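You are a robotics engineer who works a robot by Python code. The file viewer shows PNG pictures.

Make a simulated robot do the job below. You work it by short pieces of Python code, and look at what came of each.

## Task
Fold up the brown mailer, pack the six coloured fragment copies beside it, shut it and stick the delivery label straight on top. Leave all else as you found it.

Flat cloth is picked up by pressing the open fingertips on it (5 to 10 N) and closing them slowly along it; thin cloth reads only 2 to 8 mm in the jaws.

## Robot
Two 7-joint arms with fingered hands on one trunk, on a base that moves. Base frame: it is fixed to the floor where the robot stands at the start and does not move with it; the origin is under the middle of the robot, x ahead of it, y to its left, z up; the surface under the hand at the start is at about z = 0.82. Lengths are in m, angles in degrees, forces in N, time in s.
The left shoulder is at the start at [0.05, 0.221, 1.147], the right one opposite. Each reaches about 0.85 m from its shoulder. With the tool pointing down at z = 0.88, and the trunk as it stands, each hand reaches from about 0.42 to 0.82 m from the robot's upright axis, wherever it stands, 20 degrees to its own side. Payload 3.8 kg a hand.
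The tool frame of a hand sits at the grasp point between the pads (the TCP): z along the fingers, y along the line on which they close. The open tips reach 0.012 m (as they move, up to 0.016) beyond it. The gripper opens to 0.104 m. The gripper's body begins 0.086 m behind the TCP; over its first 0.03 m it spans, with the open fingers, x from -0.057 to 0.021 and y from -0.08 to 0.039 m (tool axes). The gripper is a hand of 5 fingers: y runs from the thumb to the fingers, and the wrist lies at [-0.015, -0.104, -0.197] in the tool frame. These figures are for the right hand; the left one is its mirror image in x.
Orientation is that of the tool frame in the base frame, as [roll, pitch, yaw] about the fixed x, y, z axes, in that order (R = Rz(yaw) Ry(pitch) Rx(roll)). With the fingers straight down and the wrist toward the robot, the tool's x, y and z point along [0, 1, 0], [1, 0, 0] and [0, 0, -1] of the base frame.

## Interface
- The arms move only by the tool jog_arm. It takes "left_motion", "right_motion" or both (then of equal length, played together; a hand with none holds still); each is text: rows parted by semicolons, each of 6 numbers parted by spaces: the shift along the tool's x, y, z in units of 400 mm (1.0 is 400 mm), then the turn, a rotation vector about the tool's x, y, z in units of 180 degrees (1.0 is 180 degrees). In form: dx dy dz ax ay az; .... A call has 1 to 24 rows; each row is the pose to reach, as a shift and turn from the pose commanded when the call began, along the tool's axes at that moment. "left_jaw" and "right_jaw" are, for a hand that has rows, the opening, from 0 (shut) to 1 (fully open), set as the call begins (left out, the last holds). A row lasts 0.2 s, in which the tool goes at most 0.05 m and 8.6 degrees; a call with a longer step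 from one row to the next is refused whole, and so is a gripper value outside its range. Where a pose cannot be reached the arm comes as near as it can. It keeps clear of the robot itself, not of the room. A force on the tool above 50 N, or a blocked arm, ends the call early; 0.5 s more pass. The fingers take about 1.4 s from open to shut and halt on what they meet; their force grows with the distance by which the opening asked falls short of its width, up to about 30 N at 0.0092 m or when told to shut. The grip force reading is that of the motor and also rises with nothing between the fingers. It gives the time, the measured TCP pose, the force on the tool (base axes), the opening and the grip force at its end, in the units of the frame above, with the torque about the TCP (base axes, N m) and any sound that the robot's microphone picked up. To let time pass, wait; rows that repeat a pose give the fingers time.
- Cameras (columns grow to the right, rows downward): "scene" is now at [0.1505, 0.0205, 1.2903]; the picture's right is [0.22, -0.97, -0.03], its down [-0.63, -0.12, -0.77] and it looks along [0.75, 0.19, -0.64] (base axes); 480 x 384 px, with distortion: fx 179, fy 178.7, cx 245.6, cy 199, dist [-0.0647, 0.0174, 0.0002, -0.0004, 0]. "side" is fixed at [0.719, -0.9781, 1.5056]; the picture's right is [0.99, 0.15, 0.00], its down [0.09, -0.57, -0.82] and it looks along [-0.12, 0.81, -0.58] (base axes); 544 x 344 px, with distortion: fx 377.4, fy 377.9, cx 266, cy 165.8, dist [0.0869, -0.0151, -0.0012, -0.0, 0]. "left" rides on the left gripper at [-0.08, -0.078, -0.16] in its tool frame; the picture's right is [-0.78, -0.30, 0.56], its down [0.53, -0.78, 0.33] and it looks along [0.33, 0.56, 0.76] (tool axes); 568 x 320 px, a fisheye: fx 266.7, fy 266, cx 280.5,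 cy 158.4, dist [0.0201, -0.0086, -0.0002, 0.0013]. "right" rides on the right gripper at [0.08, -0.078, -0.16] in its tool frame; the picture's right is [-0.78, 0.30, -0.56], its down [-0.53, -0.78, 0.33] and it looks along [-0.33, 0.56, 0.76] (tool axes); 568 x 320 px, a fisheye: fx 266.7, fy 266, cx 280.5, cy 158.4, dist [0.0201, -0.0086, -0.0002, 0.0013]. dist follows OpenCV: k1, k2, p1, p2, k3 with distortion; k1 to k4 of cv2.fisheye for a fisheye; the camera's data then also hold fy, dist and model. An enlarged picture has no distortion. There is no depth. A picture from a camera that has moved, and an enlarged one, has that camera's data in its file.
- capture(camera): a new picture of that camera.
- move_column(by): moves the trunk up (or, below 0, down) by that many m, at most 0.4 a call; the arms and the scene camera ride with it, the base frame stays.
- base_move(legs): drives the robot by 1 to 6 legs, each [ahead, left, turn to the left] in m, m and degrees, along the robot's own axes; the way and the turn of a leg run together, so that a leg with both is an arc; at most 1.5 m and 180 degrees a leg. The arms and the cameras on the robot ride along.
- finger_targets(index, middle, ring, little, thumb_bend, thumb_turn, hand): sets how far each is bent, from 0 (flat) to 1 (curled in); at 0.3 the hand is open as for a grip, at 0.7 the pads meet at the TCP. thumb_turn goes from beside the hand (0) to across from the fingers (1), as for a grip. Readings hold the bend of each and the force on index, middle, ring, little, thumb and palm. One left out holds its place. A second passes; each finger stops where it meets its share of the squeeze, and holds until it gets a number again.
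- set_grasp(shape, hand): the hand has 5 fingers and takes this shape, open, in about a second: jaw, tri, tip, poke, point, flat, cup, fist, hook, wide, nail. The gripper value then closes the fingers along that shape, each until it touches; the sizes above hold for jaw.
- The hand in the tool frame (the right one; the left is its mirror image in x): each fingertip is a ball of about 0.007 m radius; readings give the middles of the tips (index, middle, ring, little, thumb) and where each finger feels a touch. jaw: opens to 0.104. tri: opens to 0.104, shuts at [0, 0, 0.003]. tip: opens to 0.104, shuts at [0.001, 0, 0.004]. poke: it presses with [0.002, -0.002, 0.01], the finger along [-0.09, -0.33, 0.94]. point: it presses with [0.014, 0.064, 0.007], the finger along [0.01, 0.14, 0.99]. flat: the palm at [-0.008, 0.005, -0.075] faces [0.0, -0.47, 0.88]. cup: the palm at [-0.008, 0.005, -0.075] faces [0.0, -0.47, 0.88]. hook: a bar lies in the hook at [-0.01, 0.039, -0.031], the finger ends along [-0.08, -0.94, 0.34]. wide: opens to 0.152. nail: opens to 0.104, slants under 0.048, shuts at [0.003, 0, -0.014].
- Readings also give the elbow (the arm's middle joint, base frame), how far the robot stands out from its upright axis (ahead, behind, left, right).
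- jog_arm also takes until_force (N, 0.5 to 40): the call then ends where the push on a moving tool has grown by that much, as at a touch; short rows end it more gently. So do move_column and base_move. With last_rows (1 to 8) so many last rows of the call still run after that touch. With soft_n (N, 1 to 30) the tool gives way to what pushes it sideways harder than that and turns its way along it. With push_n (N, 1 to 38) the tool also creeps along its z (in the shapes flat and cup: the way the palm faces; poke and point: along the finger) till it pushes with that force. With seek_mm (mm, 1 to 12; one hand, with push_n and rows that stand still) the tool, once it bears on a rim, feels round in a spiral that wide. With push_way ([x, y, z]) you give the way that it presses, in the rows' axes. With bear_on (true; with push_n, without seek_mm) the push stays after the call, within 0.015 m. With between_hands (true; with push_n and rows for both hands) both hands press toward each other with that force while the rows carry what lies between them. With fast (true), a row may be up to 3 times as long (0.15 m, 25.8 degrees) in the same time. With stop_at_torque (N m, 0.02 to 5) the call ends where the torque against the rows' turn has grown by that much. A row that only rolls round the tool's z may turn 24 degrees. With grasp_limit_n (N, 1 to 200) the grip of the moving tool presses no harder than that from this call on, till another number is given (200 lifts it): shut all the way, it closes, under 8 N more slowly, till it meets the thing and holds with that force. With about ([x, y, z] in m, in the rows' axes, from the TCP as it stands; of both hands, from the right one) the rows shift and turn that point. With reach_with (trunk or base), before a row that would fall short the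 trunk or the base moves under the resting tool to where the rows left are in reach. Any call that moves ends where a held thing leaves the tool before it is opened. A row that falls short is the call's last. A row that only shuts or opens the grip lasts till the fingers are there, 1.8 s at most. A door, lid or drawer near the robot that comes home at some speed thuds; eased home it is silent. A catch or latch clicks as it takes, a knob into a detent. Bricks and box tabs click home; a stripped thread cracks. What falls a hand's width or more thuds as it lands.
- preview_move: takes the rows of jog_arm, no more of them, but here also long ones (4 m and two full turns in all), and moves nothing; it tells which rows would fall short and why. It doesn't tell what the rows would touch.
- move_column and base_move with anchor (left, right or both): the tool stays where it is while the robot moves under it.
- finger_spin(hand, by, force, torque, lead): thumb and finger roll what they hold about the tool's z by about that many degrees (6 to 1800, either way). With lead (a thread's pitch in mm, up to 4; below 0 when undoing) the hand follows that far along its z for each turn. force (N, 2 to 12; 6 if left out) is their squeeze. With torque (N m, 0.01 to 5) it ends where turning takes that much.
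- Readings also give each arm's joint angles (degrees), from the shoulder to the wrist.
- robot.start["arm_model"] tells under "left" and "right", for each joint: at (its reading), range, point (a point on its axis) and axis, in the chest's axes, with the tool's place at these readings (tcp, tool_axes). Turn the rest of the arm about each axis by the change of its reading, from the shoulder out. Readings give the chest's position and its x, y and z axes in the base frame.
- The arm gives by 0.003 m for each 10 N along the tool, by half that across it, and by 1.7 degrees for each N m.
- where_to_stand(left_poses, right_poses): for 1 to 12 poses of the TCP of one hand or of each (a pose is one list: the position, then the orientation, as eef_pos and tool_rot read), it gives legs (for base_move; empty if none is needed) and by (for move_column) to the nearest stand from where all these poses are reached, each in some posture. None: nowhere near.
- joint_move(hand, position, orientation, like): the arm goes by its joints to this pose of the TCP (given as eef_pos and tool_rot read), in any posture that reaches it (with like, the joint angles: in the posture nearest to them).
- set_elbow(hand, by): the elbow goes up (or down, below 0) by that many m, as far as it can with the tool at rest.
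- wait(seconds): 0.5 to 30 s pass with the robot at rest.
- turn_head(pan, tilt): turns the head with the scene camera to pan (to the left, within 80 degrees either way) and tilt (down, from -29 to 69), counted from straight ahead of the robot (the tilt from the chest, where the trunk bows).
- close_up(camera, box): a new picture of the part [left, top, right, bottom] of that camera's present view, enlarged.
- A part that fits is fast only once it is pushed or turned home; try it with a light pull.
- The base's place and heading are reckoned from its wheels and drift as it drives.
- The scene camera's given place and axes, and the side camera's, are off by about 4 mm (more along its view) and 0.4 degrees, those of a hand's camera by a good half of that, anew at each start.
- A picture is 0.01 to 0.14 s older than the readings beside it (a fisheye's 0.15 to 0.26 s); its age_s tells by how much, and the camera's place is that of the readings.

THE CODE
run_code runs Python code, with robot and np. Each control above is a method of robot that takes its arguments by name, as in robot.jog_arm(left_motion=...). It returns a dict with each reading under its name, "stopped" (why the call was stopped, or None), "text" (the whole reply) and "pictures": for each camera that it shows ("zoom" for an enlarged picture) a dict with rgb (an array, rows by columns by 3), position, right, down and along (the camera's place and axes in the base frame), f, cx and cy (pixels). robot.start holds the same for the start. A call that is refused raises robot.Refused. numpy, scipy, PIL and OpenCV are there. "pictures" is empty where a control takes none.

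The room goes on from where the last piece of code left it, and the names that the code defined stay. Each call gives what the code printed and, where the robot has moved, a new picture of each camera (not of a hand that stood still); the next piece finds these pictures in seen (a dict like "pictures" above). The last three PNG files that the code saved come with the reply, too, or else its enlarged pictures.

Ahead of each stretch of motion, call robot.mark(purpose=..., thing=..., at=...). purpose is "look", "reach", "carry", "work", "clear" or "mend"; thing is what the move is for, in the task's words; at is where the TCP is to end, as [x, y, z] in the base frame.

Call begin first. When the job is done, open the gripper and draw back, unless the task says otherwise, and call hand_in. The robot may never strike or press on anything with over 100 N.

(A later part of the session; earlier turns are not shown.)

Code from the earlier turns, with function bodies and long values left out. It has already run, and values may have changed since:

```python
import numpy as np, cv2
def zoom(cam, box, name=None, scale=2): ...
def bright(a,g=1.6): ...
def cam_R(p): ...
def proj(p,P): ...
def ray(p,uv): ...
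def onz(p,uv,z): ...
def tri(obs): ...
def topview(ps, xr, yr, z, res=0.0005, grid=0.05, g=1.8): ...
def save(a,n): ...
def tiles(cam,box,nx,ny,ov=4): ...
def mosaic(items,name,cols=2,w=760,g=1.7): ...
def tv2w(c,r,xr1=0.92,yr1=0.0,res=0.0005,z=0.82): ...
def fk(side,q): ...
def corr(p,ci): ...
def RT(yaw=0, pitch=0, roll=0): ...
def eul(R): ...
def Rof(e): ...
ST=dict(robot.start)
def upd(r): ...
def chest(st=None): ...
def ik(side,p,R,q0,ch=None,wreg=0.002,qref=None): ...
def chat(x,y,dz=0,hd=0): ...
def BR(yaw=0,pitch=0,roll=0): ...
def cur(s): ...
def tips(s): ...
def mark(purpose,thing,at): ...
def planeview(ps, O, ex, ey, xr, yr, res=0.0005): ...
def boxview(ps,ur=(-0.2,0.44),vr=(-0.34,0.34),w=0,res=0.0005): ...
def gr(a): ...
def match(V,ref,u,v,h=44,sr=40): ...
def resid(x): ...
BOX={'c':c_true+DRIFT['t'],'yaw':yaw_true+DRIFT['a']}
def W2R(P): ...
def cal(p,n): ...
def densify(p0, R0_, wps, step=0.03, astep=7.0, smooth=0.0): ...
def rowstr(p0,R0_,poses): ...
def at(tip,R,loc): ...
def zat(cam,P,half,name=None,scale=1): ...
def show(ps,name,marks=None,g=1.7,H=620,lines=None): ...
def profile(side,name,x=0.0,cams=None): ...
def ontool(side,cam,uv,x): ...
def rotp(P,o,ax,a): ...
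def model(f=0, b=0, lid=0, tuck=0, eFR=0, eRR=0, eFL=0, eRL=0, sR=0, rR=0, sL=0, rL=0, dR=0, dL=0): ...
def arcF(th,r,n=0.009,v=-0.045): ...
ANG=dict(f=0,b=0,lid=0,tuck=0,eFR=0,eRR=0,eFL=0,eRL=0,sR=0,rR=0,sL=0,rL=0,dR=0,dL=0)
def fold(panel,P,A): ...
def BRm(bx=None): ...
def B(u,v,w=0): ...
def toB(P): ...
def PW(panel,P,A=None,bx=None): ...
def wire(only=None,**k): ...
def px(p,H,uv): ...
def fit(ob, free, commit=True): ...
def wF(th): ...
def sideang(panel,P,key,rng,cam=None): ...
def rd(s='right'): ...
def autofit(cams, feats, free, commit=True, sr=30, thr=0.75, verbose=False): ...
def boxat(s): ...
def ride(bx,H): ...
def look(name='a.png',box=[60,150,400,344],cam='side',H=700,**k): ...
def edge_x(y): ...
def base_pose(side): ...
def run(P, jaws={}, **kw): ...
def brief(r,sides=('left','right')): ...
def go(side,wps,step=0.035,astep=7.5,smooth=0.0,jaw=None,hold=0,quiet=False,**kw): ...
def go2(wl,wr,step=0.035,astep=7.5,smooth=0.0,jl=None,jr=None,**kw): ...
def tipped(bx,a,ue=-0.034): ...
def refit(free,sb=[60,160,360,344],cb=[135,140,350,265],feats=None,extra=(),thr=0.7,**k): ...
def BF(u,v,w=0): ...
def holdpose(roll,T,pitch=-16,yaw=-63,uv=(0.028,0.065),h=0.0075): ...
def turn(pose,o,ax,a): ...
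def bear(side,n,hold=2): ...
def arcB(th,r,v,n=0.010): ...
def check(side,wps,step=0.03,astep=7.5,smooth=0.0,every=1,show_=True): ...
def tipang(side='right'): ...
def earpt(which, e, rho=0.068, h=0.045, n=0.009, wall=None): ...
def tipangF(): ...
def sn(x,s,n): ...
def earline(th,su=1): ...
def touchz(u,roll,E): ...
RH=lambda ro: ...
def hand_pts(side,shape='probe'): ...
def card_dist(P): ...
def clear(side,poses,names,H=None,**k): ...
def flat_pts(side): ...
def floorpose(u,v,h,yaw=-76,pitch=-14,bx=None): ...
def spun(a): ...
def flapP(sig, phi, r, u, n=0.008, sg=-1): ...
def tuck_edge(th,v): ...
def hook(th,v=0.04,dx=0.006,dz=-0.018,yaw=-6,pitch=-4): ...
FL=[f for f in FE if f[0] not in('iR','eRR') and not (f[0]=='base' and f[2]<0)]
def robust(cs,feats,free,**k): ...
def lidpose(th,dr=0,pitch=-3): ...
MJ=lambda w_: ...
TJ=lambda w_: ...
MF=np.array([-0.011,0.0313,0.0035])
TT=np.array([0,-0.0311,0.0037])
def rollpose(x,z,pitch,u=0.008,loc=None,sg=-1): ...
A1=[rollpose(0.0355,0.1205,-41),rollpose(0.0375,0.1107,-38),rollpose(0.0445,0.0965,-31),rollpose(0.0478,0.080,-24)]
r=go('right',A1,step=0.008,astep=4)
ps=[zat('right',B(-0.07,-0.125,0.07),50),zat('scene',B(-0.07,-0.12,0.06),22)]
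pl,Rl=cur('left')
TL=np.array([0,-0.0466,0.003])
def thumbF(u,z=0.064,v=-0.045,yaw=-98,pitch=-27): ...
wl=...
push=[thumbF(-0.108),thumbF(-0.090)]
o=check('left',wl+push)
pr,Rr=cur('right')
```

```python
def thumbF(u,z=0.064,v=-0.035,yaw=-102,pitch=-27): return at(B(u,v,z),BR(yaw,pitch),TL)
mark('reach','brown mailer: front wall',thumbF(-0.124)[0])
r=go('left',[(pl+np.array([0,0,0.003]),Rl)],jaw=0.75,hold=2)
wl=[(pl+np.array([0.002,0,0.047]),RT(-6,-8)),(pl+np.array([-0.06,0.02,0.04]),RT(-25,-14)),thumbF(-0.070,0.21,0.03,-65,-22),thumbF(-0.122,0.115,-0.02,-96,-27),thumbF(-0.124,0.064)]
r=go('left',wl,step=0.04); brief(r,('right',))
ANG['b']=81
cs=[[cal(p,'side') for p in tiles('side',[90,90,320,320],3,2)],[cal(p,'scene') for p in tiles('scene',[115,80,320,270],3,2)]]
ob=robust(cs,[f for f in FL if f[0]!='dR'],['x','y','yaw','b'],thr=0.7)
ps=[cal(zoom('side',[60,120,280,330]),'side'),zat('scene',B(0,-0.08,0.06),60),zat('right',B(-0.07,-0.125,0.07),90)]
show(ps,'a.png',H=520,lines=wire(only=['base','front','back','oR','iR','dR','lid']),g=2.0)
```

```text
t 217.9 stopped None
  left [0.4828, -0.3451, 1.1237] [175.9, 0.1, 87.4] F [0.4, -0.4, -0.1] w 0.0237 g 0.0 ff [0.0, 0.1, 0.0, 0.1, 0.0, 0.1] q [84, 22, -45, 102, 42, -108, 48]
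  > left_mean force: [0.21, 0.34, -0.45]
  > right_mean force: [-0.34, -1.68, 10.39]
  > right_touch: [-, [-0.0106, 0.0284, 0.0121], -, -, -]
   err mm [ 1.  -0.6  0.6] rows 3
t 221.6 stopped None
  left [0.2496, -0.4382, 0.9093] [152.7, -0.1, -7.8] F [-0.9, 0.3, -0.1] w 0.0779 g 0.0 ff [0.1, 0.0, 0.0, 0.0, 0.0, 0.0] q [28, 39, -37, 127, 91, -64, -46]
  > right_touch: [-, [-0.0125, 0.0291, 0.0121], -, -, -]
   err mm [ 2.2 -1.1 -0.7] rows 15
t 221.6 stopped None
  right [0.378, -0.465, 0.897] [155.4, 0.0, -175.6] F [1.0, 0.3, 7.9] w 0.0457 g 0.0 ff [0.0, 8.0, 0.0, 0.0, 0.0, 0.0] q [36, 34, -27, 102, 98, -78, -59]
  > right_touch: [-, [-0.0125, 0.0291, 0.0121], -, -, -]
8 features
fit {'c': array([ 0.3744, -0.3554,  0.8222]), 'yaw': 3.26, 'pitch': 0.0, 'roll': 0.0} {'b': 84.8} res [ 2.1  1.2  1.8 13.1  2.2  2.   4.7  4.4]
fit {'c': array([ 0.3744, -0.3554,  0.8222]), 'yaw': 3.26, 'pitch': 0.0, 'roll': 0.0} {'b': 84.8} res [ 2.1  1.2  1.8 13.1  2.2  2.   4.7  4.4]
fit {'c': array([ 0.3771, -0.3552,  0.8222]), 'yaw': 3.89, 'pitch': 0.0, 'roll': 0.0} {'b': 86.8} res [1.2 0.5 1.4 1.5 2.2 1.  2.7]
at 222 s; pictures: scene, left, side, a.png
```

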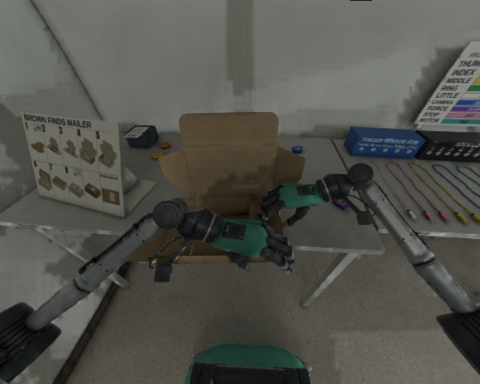

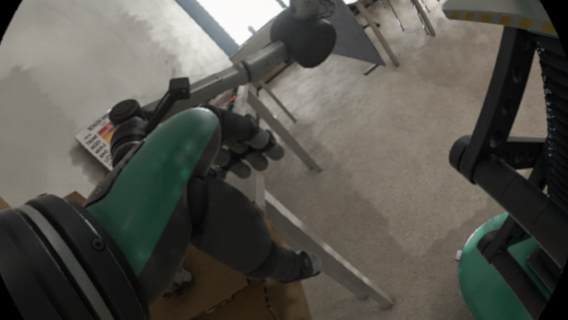

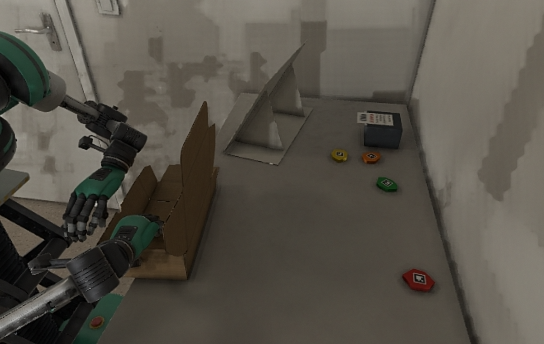

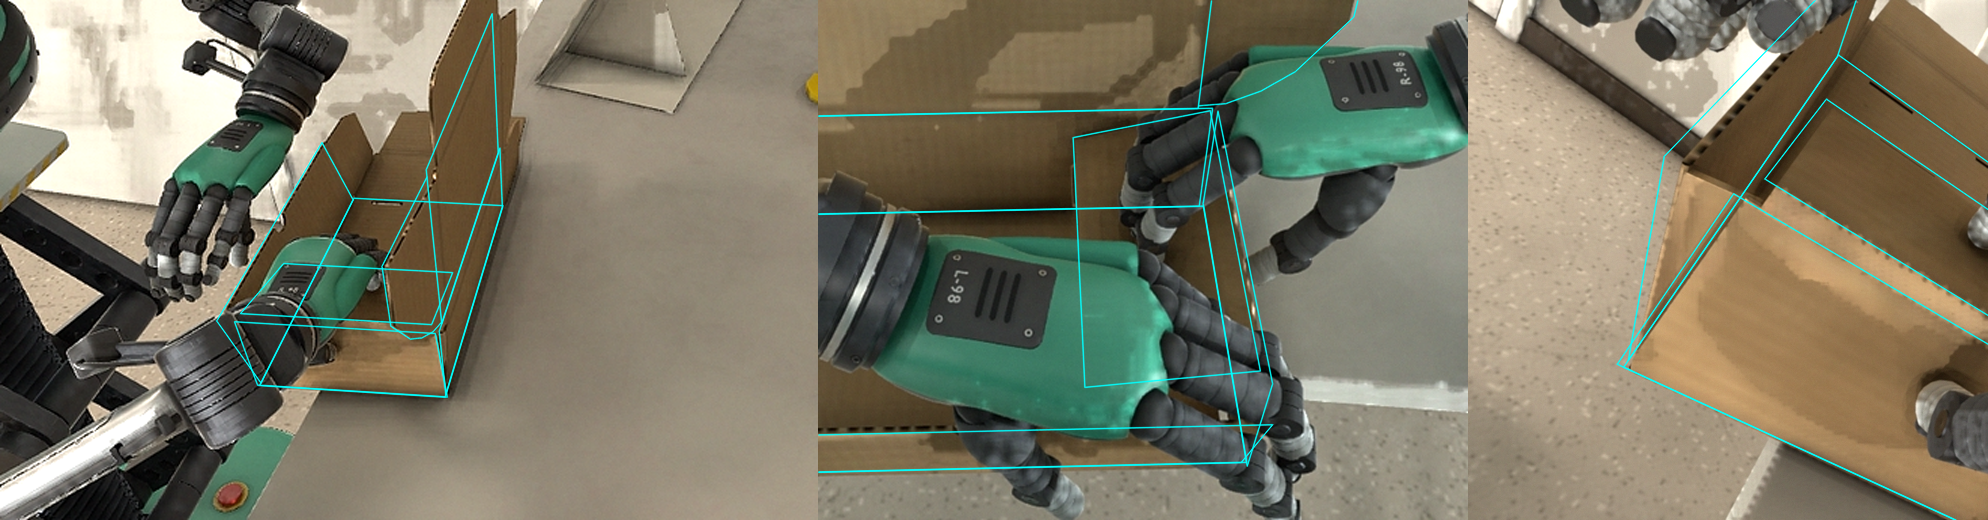

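```python
BOX['c']=np.array([0.3762,-0.3550,0.8222]); BOX['yaw']=3.9; ANG.update(b=86,f=80)
mark('work','brown mailer: front wall upright, ear under the roll',thumbF(-0.090)[0])
br=base_pose('right')
r=go2([thumbF(-0.108),thumbF(-0.098),thumbF(-0.0895)],[(br[0]+np.array([0,0,0.004]),br[1])],step=0.008)
print(np.round([toB(t) for t in tips('right')],4),np.round(toB(tips('left')[4]),4))
ANG.update(f=90,rR=106)
ps=[cal(zoom('side',[60,150,260,330]),'side'),zat('scene',B(0,-0.08,0.06),60),zat('right',B(-0.07,-0.125,0.07),90)]
show(ps,'a.png',H=520,lines=wire(only=['base','front','back','oR','iR','dR','lid']),g=2.0)
```

```text
t 223.1 stopped None
  left [0.2824, -0.4353, 0.9094] [153.3, 0.0, -7.5] F [-1.9, 0.5, 0.2] w 0.0795 g 0.0 ff [0.0, 0.0, 0.0, 0.0, 0.8, 0.1] q [33, 36, -37, 120, 93, -67, -48]
  right [0.3773, -0.4655, 0.8975] [155.9, -0.2, -175.4] F [1.3, 0.4, 1.7] w 0.0461 g 0.1 ff [0.0, 1.2, 0.1, 0.0, 0.9, 0.0] q [36, 34, -27, 102, 97, -79, -59]
  > left_touch: [-, -, -, -, [0.008, -0.0515, -0.0169]]
  > right_touch: [-, [-0.0088, 0.0276, 0.0115], -, -, [-0.0009, -0.0248, 0.0065]]
   err mm [-1.2  0.5 -0.6] [-1.9 -1.4  0.8] rows 5 1
[[-0.0128 -0.0814  0.0844]
 [ 0.0045 -0.0817  0.0845]
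 [ 0.0201 -0.0822  0.0884]
 [ 0.0361 -0.0859  0.099 ]
 [-0.0062 -0.1372  0.0592]] [-0.0903 -0.0335  0.0635]
at 223 s; pictures: scene, left, side, a.png
```

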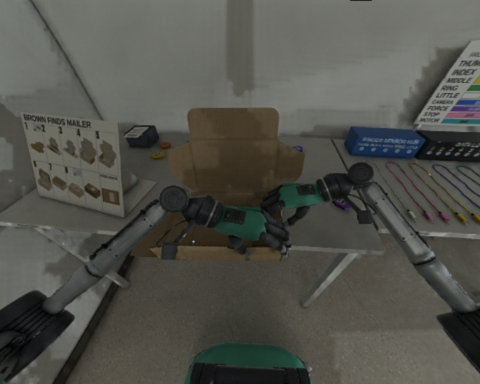

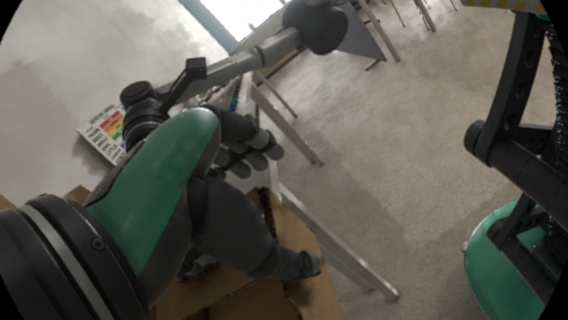

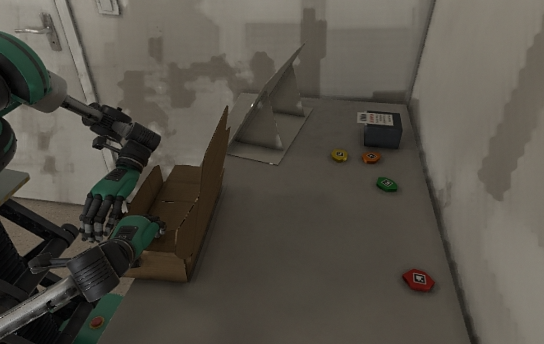

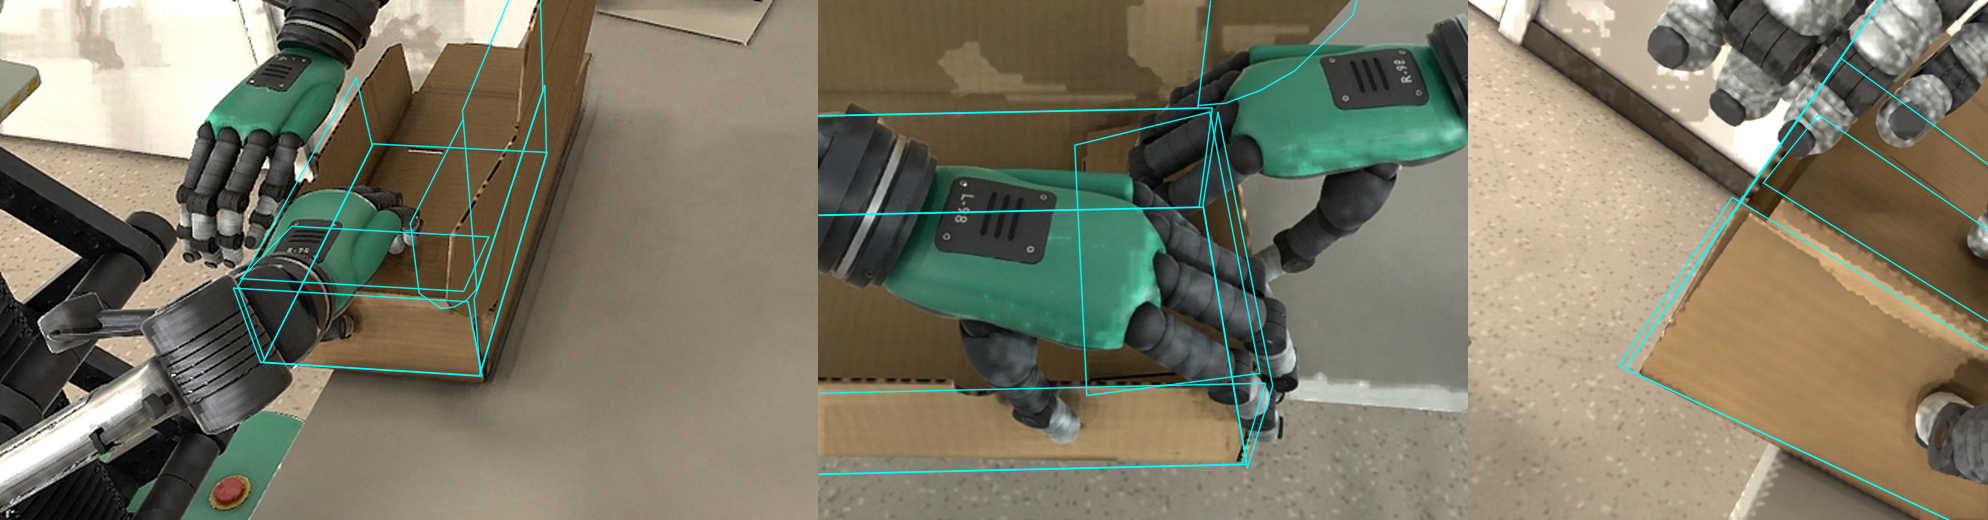

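```python
BOX['c']=np.array([0.387,-0.357,0.8222]); BOX['yaw']=1.0; ANG.update(b=80,f=87)
cs=[[cal(p,'side') for p in tiles('side',[90,90,320,320],3,2)],[cal(p,'scene') for p in tiles('scene',[115,80,320,270],3,2)]]
ob=robust(cs,[f for f in FL if f[0]!='dR'],['x','y','yaw','b'],thr=0.7)
print(np.round([toB(t) for t in tips('right')],4))
ps=[cal(zoom('side',[60,150,260,330]),'side'),zat('side',B(0.07,-0.125,0.06),22),zat('right',B(-0.0,-0.125,0.04),150)]
show(ps,'a.png',H=520,lines=wire(only=['base','front','back','oR','iR','dR','lid']),g=2.0)
show([ps[1]],'b.png',H=520,g=2.2)
```

```text
6 features
fit {'c': array([ 0.3837, -0.3549,  0.8222]), 'yaw': 1.18, 'pitch': 0.0, 'roll': 0.0} {'b': 79.5} res [0.3 5.8 2.6 3.  2.4 1.8]
fit {'c': array([ 0.3837, -0.3549,  0.8222]), 'yaw': 1.18, 'pitch': 0.0, 'roll': 0.0} {'b': 79.5} res [0.3 5.8 2.6 3.  2.4 1.8]
fit {'c': array([ 0.3828, -0.3562,  0.8222]), 'yaw': 1.32, 'pitch': 0.0, 'roll': 0.0} {'b': 79.8} res [1.6 1.1 2.3 1.5 2.1]
[[-0.0158 -0.0805  0.0844]
 [ 0.0016 -0.08    0.0845]
 [ 0.0172 -0.0798  0.0884]
 [ 0.0333 -0.0828  0.099 ]
 [-0.0066 -0.136   0.0592]]
at 223 s; pictures: b.png
```

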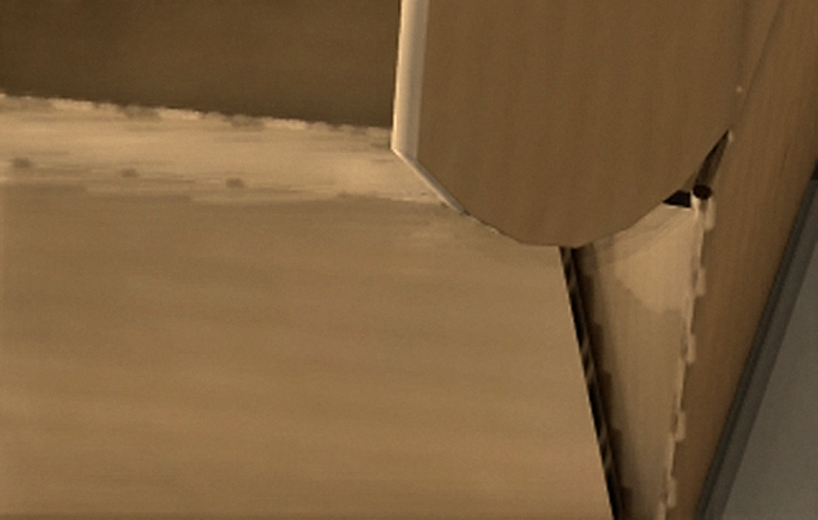

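```python
A2=[rollpose(0.0490,0.076,-23,u=0.003),rollpose(0.0500,0.066,-22,u=0.003),rollpose(0.0512,0.055,-19,u=0.003),rollpose(0.0530,0.045,-14,u=0.003)]
for p_,R_ in A2: print(np.round(toB(p_+R_@TT)+[0,0.129,0],4))
mark('work','brown mailer: roll the right inner wall in',B(0,-0.125,0.035))
r=go('right',A2,step=0.006,astep=3,until_force=9); brief(r,('left',))
print(np.round([toB(t) for t in tips('right')],4))
ps=[cal(zoom('side',[60,150,260,330]),'side'),zat('scene',B(0,-0.08,0.06),60),zat('right',B(-0.0,-0.125,0.04),150)]
show(ps,'a.png',H=520,g=2.0)
```

```text
[-0.008  -0.0084  0.0514]
[-0.008  -0.0078  0.0424]
[-0.008  -0.0077  0.0345]
[-0.008  -0.0075  0.0297]
t 224.5 stopped stopped in row 5 (right hand): the force on the tool changed by as much as was asked; the commanded pose now lies on the row's line, as far along as the tool got
  right [0.3765, -0.4648, 0.889] [156.7, 0.1, -178.5] F [0.4, -0.2, 2.0] w 0.0462 g 0.0 ff [0.4, 1.7, 0.1, 0.0, 0.9, 0.0] q [34, 35, -27, 104, 95, -76, -57]
  > right_touch: [[0.0063, 0.0249, 0.008], [-0.0115, 0.0288, 0.0104], -, -, [0.0012, -0.0247, 0.0058]]
   err mm [-0.8 -1.2 26. ] rows 7
t 224.5 stopped stopped in row 5 (right hand): the force on the tool changed by as much as was asked; the commanded pose now lies on the row's line, as far along as the tool got
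  left [0.2833, -0.4352, 0.9097] [153.3, -0.1, -7.5] F [-0.1, 0.1, 0.0] w 0.0799 g 0.0 ff [0.0, 0.0, 0.0, 0.0, 0.3, 0.1] q [33, 36, -37, 120, 93, -67, -48]
  > right_touch: [[0.0063, 0.0249, 0.008], [-0.0115, 0.0288, 0.0104], -, -, [0.0012, -0.0247, 0.0058]]
[[-0.015  -0.0793  0.0754]
 [ 0.0012 -0.0798  0.0745]
 [ 0.0179 -0.0803  0.0797]
 [ 0.0338 -0.084   0.0904]
 [-0.01   -0.1365  0.0519]]
at 225 s; pictures: scene, right, side, a.png
```

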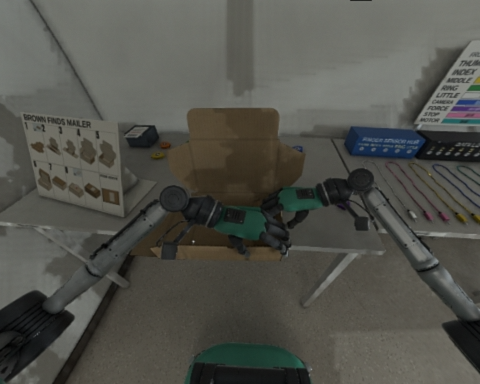

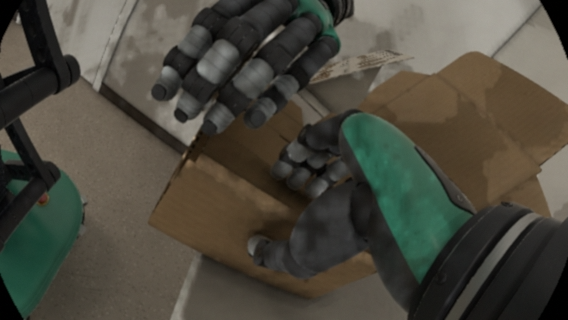

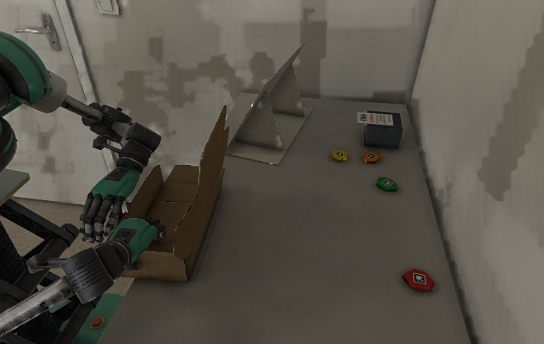

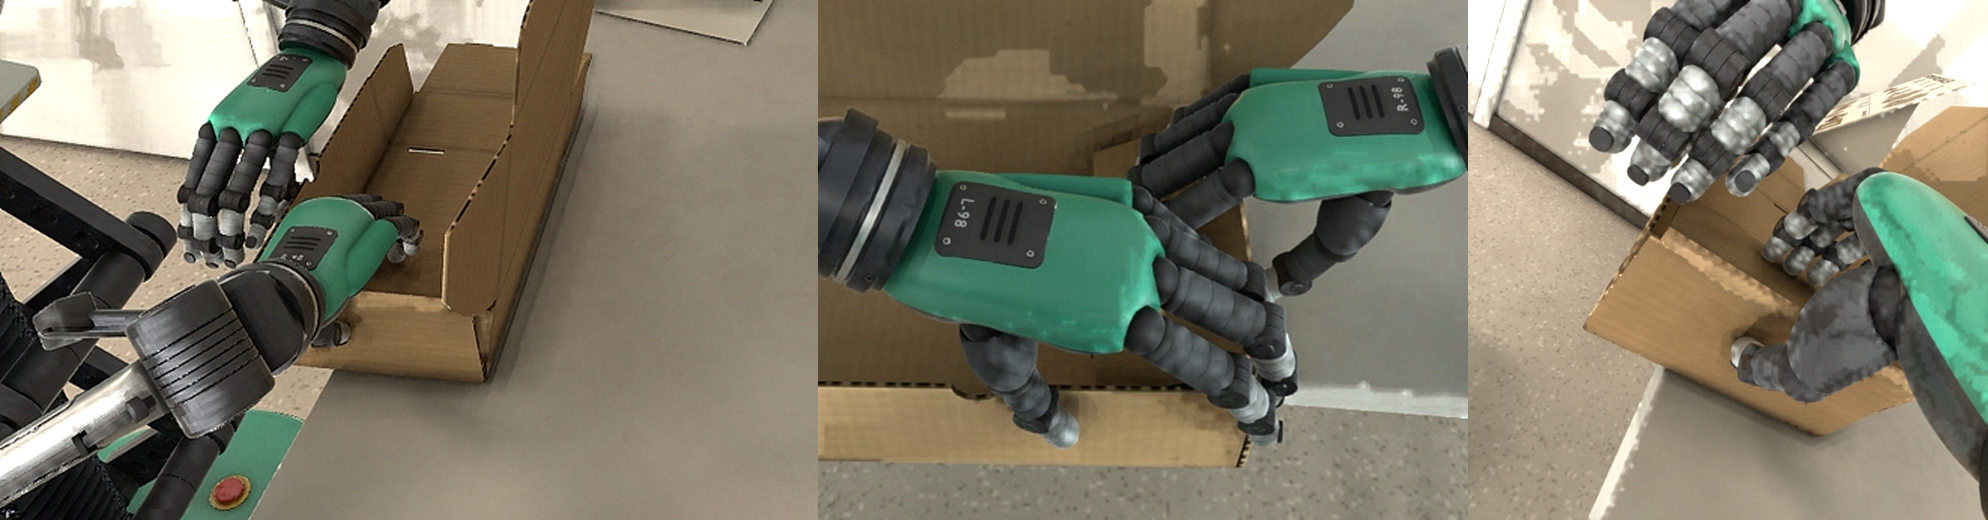

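```python
r=go('right',[rollpose(0.0495,0.070,-22.5,u=0.003),rollpose(0.0500,0.065,-22,u=0.003)],step=0.006,hold=8); brief(r,('left',))
print(np.round([toB(t) for t in tips('right')],4))
ps=[cal(zoom('side',[60,90,280,330]),'side'),zat('scene',B(0,-0.08,0.06),60)]
show(ps,'a.png',H=520,lines=wire(only=['base','front','back','dR','lid','tuck'],b=82),g=2.0)
```

```text
t 226.7 stopped None
  right [0.3774, -0.4653, 0.8838] [157.7, 0.0, -178.6] F [0.1, 0.6, 9.1] w 0.0462 g 0.0 ff [0.8, 7.8, 0.0, 0.0, 0.0, 0.0] q [34, 35, -27, 104, 94, -76, -57]
  > left_mean force: [-0.26, -0.18, -0.03]
  > right_mean force: [0.0, 1.08, 9.13]
  > right_touch: [[0.0066, 0.0251, 0.0074], [-0.014, 0.0285, 0.0112], -, -, -]
   err mm [0.1 0.4 5.1] rows 10
t 226.7 stopped None
  left [0.2829, -0.4351, 0.9097] [153.3, -0.1, -7.5] F [-1.1, 0.2, -0.4] w 0.0786 g 0.1 ff [0.0, 0.0, 0.0, 0.1, 0.4, 0.0] q [33, 36, -37, 120, 93, -67, -48]
  > left_mean force: [-0.26, -0.18, -0.03]
  > right_mean force: [0.0, 1.08, 9.13]
  > right_touch: [[0.0066, 0.0251, 0.0074], [-0.014, 0.0285, 0.0112], -, -, -]
[[-0.0149 -0.0794  0.0702]
 [ 0.0039 -0.0786  0.0701]
 [ 0.0188 -0.0807  0.0739]
 [ 0.0347 -0.0842  0.0847]
 [-0.0078 -0.1366  0.0469]]
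at 227 s; pictures: scene, right, side, a.png
```

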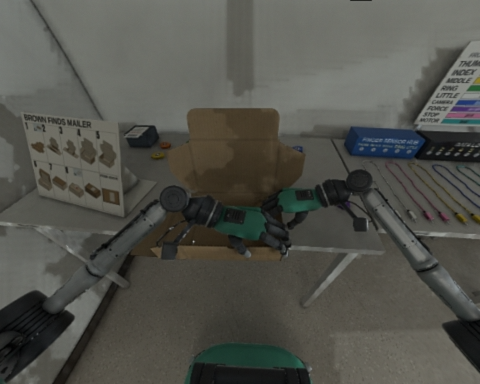

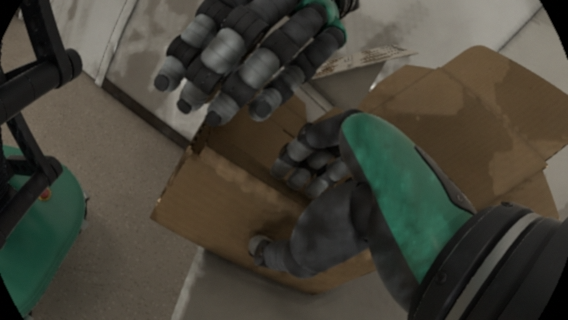

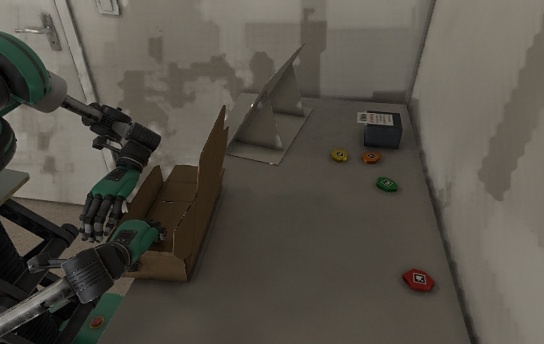

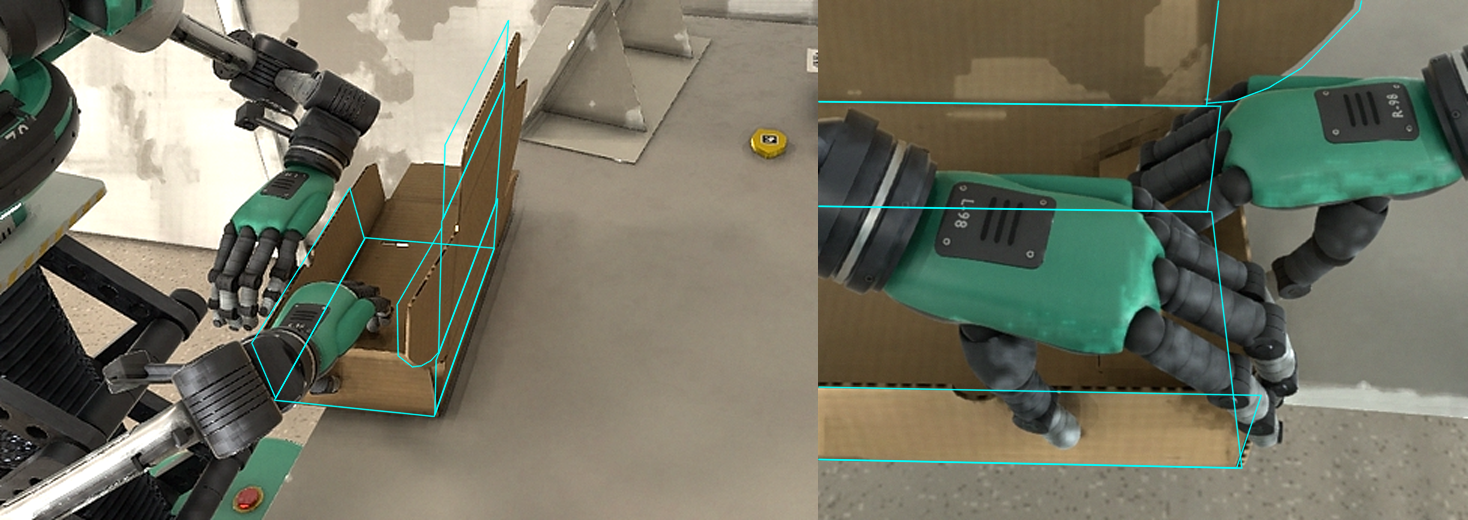

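```python
ANG.update(b=79.7,rR=120)
cs=[[cal(p,'side') for p in tiles('side',[90,90,320,320],3,2)],[cal(p,'scene') for p in tiles('scene',[115,80,320,270],3,2)]]
ob=robust(cs,[f for f in FL if f[0]!='dR'],['x','y','yaw','b'],thr=0.7)
def tuckpose(th,dr=0,v=0.003,pitch=-3,rad=0.3015): 
    t=np.radians(th); return (B(0.084+(rad+dr)*np.cos(t),v,(rad+dr)*np.sin(t)),BR(-6,pitch))
tp=tuckpose(ANG['b'])
wl=[thumbF(-0.106),thumbF(-0.112,0.115,-0.02,-96,-27),thumbF(-0.060,0.22,0.03,-62,-22),(tp[0]+np.array([-0.075,0.015,0.040]),BR(-24,-14)),(tp[0]+np.array([-0.005,0,0.048]),BR(-7,-6)),(tp[0]+np.array([0.003,0,0.018]),BR(-6,-3)),tp]
o=check('left',wl)
ps=[zat('side',tuck_edge(80,0),50),zat('scene',tuck_edge(80,0),60)]
show(ps,'a.png',H=520,lines=wire(),g=2.0)
```

```text
6 features
fit {'c': array([ 0.3817, -0.3556,  0.8222]), 'yaw': 1.07, 'pitch': 0.0, 'roll': 0.0} {'b': 79.4} res [2.  2.8 1.2 1.6 3.  2.3]
fit {'c': array([ 0.3817, -0.3556,  0.8222]), 'yaw': 1.07, 'pitch': 0.0, 'roll': 0.0} {'b': 79.4} res [2.  2.8 1.2 1.6 3.  2.3]
left 17 rows; max err 0.0 0.0 qmin [  32.   20.  -48.   90.   45. -103.  -47.] qmax [ 91.  46. -24. 135.  95. -65.  43.]
  preview: every row is in reach | left fingertips at the last pose, as now bent (base frame): [[0.567, -0.36, 1.116], [0.569, -0.343, 1.116], [0.57, -0.327, 1.119], [0.572, -0.312, 1.134], [0.475, -0.346, 1.112]]
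at 227 s; pictures: scene, side, a.png
```

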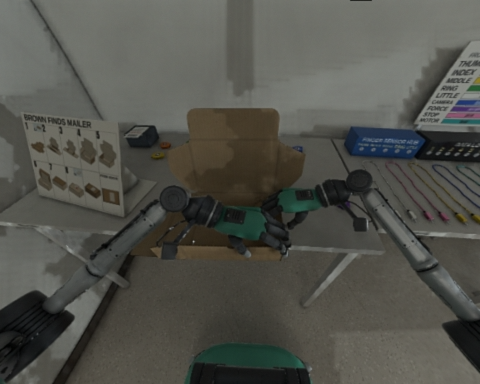

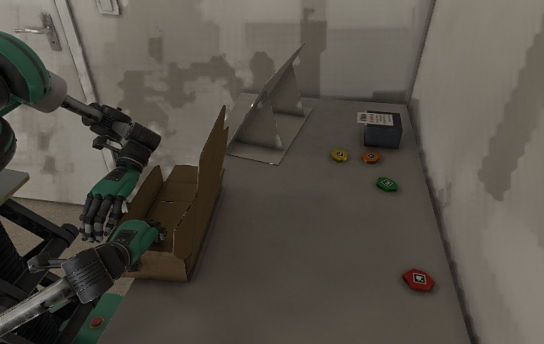

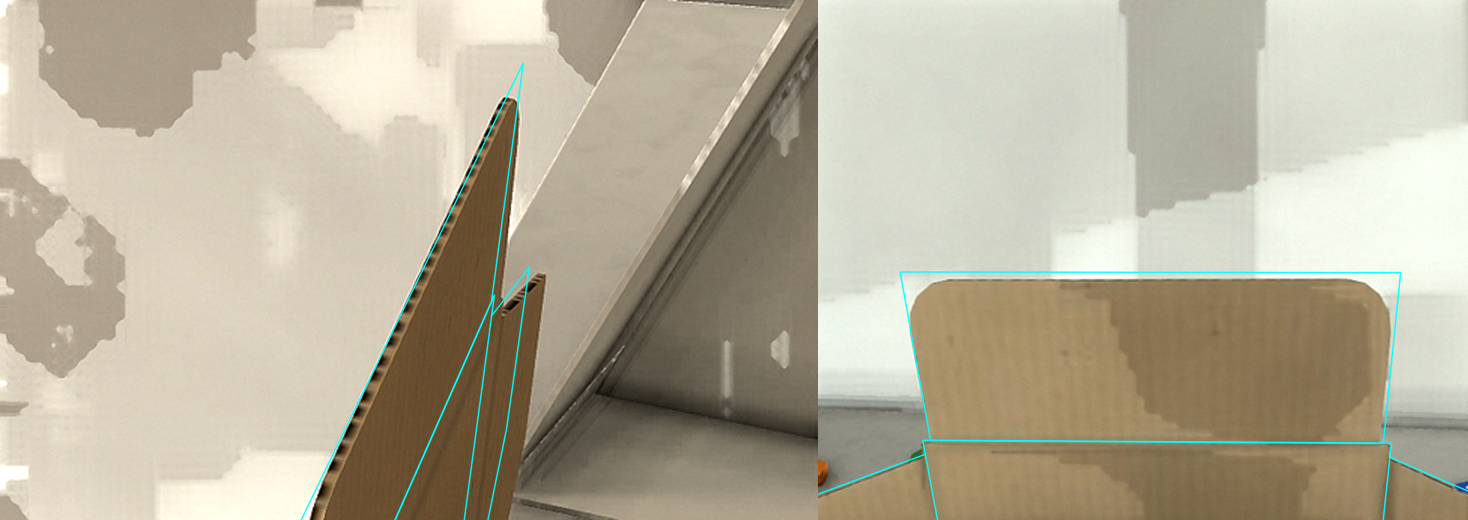

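```python
pl,Rl=cur('left')
r=go('left',[(pl+BRm().apply([0.0035,0,0]),Rl)],hold=1)
f1=zat('right',B(-0.08,-0.125,0.06),60)
mark('reach','brown mailer: lid, by its tuck flap',tp[0])
r=go('left',wl,step=0.04,jaw=0.33); brief(r,('right',))
r=go('left',[tp],jaw=0.0,hold=4)
f2=zat('right',B(-0.08,-0.125,0.06),60)
ps=[cal(zoom('side',[60,90,280,330]),'side'),f1,f2]
show(ps,'a.png',H=520,lines=wire(only=['base','front','back','lid','tuck','oR'],f=88),g=2.0)
```

```text
t 227.4 stopped None
  left [0.287, -0.4349, 0.9096] [153.3, -0.1, -7.5] F [-0.4, 0.1, 0.3] w 0.0787 g 0.1 ff [0.0, 0.0, 0.0, 0.1, 0.8, 0.1] q [33, 36, -37, 119, 93, -67, -48]
  > left_touch: [-, -, -, -, [0.0081, -0.0516, -0.0173]]
  > right_touch: [[0.0055, 0.0263, 0.0081], [-0.0142, 0.0293, 0.0103], -, -, -]
   err mm [ 0.6  0.1 -0.1] rows 2
t 231.2 stopped None
  left [0.5226, -0.3494, 1.1193] [177.2, 0.0, 85.1] F [0.2, 0.1, 0.2] w 0.0347 g 0.0 ff [0.0, 0.0, 0.0, 0.0, 0.1, 0.0] q [88, 21, -49, 91, 45, -101, 43]
  > right_touch: [[0.0071, 0.0258, 0.0085], [-0.013, 0.0282, 0.011], -, -, -]
   err mm [1.7 0.6 0.7] rows 16
t 231.2 stopped None
  right [0.3769, -0.4652, 0.8843] [157.8, 0.0, -178.7] F [1.0, 2.7, 7.4] w 0.0451 g 0.1 ff [2.3, 5.6, 0.0, 0.0, 0.2, 0.1] q [34, 35, -27, 104, 94, -76, -57]
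  > right_touch: [[0.0071, 0.0258, 0.0085], [-0.013, 0.0282, 0.011], -, -, -]
t 232.7 stopped None
  left [0.5204, -0.3507, 1.1195] [177.0, 0.2, 85.0] F [1.0, -0.2, 2.1] w 0.0003 g 4.6 ff [1.2, 0.0, 0.1, 0.1, 0.9, 0.0] q [87, 22, -49, 92, 45, -101, 44]
  > left_mean force: [-0.02, 0.04, 0.02]
  > left_touch: [[-0.0059, 0.0013, 0.0036], -, -, -, [0.0006, -0.0031, 0.0037]]
  > right_mean force: [-0.08, 1.83, 7.26]
  > right_touch: [[0.0053, 0.0264, 0.0081], [-0.0127, 0.0283, 0.0109], -, -, -]
   err mm [-0.5 -0.7  0.9] rows 5
at 233 s; pictures: scene, left, side, a.png
```

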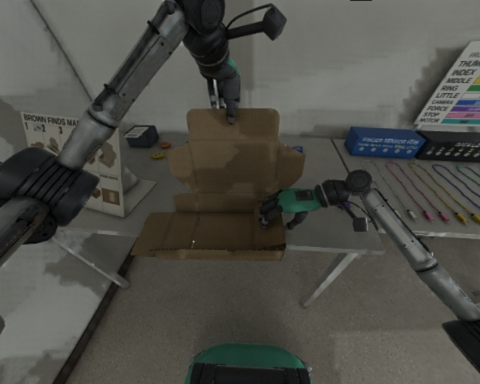

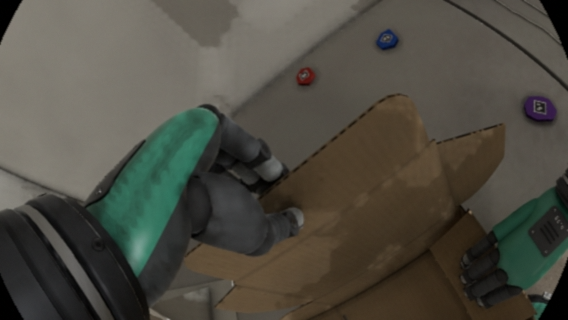

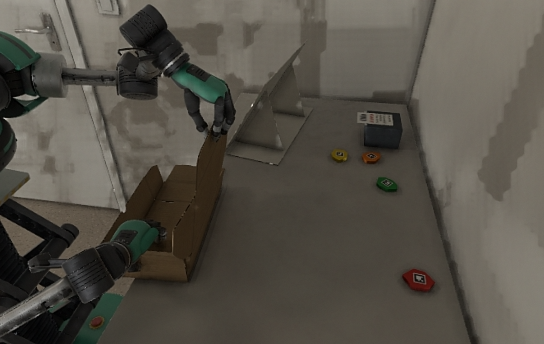

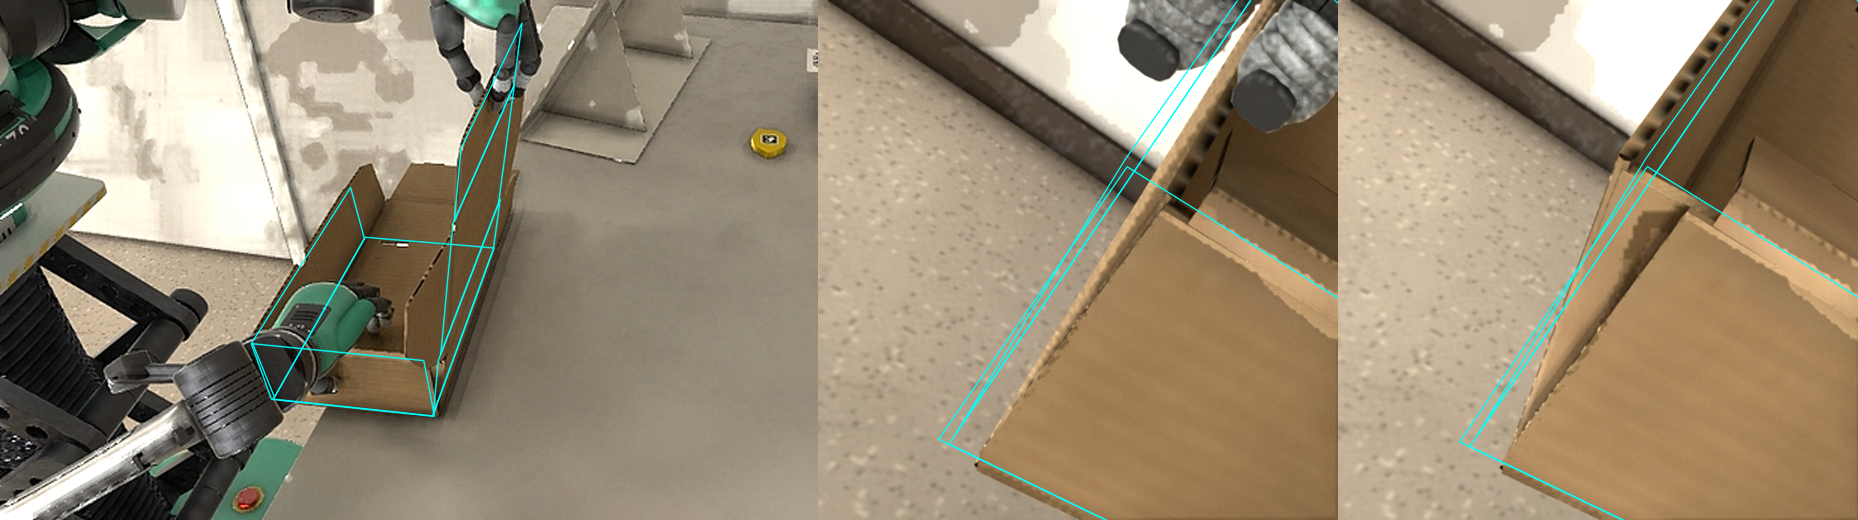

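```python
ANG.update(f=82)
mark('work','brown mailer: rear wall upright, ear under the roll',tuckpose(88.5)[0])
br=base_pose('right'); up=(br[0]+np.array([0,0.001,0.0105]),br[1])
wl=[tuckpose(79.5,-0.001),tuckpose(79.8,-0.003),tuckpose(84,-0.003),tuckpose(88.5,-0.003,pitch=-4)]
r=go2(wl,[up],step=0.012)
r=bear('left',5,hold=1)
ANG['b']=88
cs=[[cal(p,'side') for p in tiles('side',[90,90,320,320],3,2)],[cal(p,'scene') for p in tiles('scene',[115,80,320,270],3,2)],[cal(p,'left') for p in tiles('left',[200,0,568,320],3,2)]]
ob=robust(cs,[f for f in FL if f[0]!='dR'],['x','y','yaw','b'],thr=0.7)
print(np.round([toB(t) for t in tips('right')],4))
ps=[cal(zoom('side',[60,90,280,330]),'side'),zat('scene',B(0,-0.1,0.05),42),zat('right',B(-0.08,-0.125,0.06),60)]
show(ps,'a.png',H=520,lines=wire(only=['base','front','back','lid','tuck','oR','iR']),g=2.0)
```

```text
t 234.1 stopped None
  left [0.4731, -0.352, 1.1206] [175.7, 0.1, 84.7] F [0.5, 0.3, 3.3] w 0.0003 g 30.0 ff [16.8, 6.2, 4.1, 0.9, 27.6, 0.0] q [85, 24, -47, 104, 46, -106, 49]
  right [0.3781, -0.4668, 0.8896] [158.4, -0.3, -178.6] F [0.7, -1.0, 0.7] w 0.0458 g 0.1 ff [0.0, 1.2, 0.0, 0.1, 1.5, 0.0] q [35, 35, -27, 104, 94, -76, -55]
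  > left_touch: [[-0.0063, 0.001, 0.0033], [0.0116, -0.001, 0.0016], [0.027, -0.0029, 0.0007], [0.0413, -0.0041, -0.0133], [0.0001, -0.0021, 0.0016]]
  > right_touch: [-, [-0.0135, 0.0263, 0.0108], -, -, [0.0005, -0.0248, 0.0065]]
   err mm [-0.3 -1.1  0. ] [ 0.8 -2.1  0.4] rows 5 1
t 234.9 stopped None
  left [0.4728, -0.3519, 1.1205] [175.8, 0.1, 84.8] F [0.0, 1.5, 4.0] w 0.0003 g 30.5 ff [18.2, 5.9, 4.2, 1.1, 29.1, 0.1] q [85, 24, -47, 104, 46, -106, 49]
  > left_mean force: [0.25, 1.05, 3.78]
  > left_still pressing with: 5
  > left_touch: [[-0.0072, 0.0001, 0.0041], [0.0113, -0.001, 0.0016], [0.0264, -0.0031, -0.0001], [0.0434, -0.0039, -0.013], [-0.0004, -0.002, 0.0021]]
  > right_mean force: [0.16, -0.88, 0.32]
  > right_touch: [-, [-0.0135, 0.0276, 0.0115], -, -, [0.0004, -0.0254, 0.0048]]
   err mm [-0.6 -1.  -0.1] rows 2
16 features
fit {'c': array([ 0.3787, -0.3558,  0.8222]), 'yaw': 0.66, 'pitch': 0.0, 'roll': 0.0} {'b': 88.5} res [9.  0.9 8.3 2.8 1.4 3.6 1.8 1.6 3.4 3.  2.2 2.9 4.8 4.3 3.1 2.9]
fit {'c': array([ 0.3787, -0.3558,  0.8222]), 'yaw': 0.66, 'pitch': 0.0, 'roll': 0.0} {'b': 88.5} res [9.  0.9 8.3 2.8 1.4 3.6 1.8 1.6 3.4 3.  2.2 2.9 4.8 4.3 3.1 2.9]
fit {'c': array([ 0.3809, -0.3556,  0.8222]), 'yaw': 0.86, 'pitch': 0.0, 'roll': 0.0} {'b': 89.0} res [2.  8.4 2.  1.9 4.1 1.6 1.9 3.1 3.2 2.4 1.3 4.1 4.  2.4 2.4]
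fit {'c': array([ 0.3815, -0.3557,  0.8222]), 'yaw': 1.08, 'pitch': 0.0, 'roll': 0.0} {'b': 89.3} res [1.7 2.  2.  3.6 2.1 2.2 2.6 3.  2.7 1.2 4.2 4.4 1.1 2.2]
[[-0.0116 -0.0803  0.0755]
 [ 0.005  -0.081   0.0759]
 [ 0.0212 -0.0824  0.0792]
 [ 0.0372 -0.0858  0.09  ]
 [-0.0054 -0.1388  0.053 ]]
at 235 s; pictures: scene, right, left, side, a.png
```

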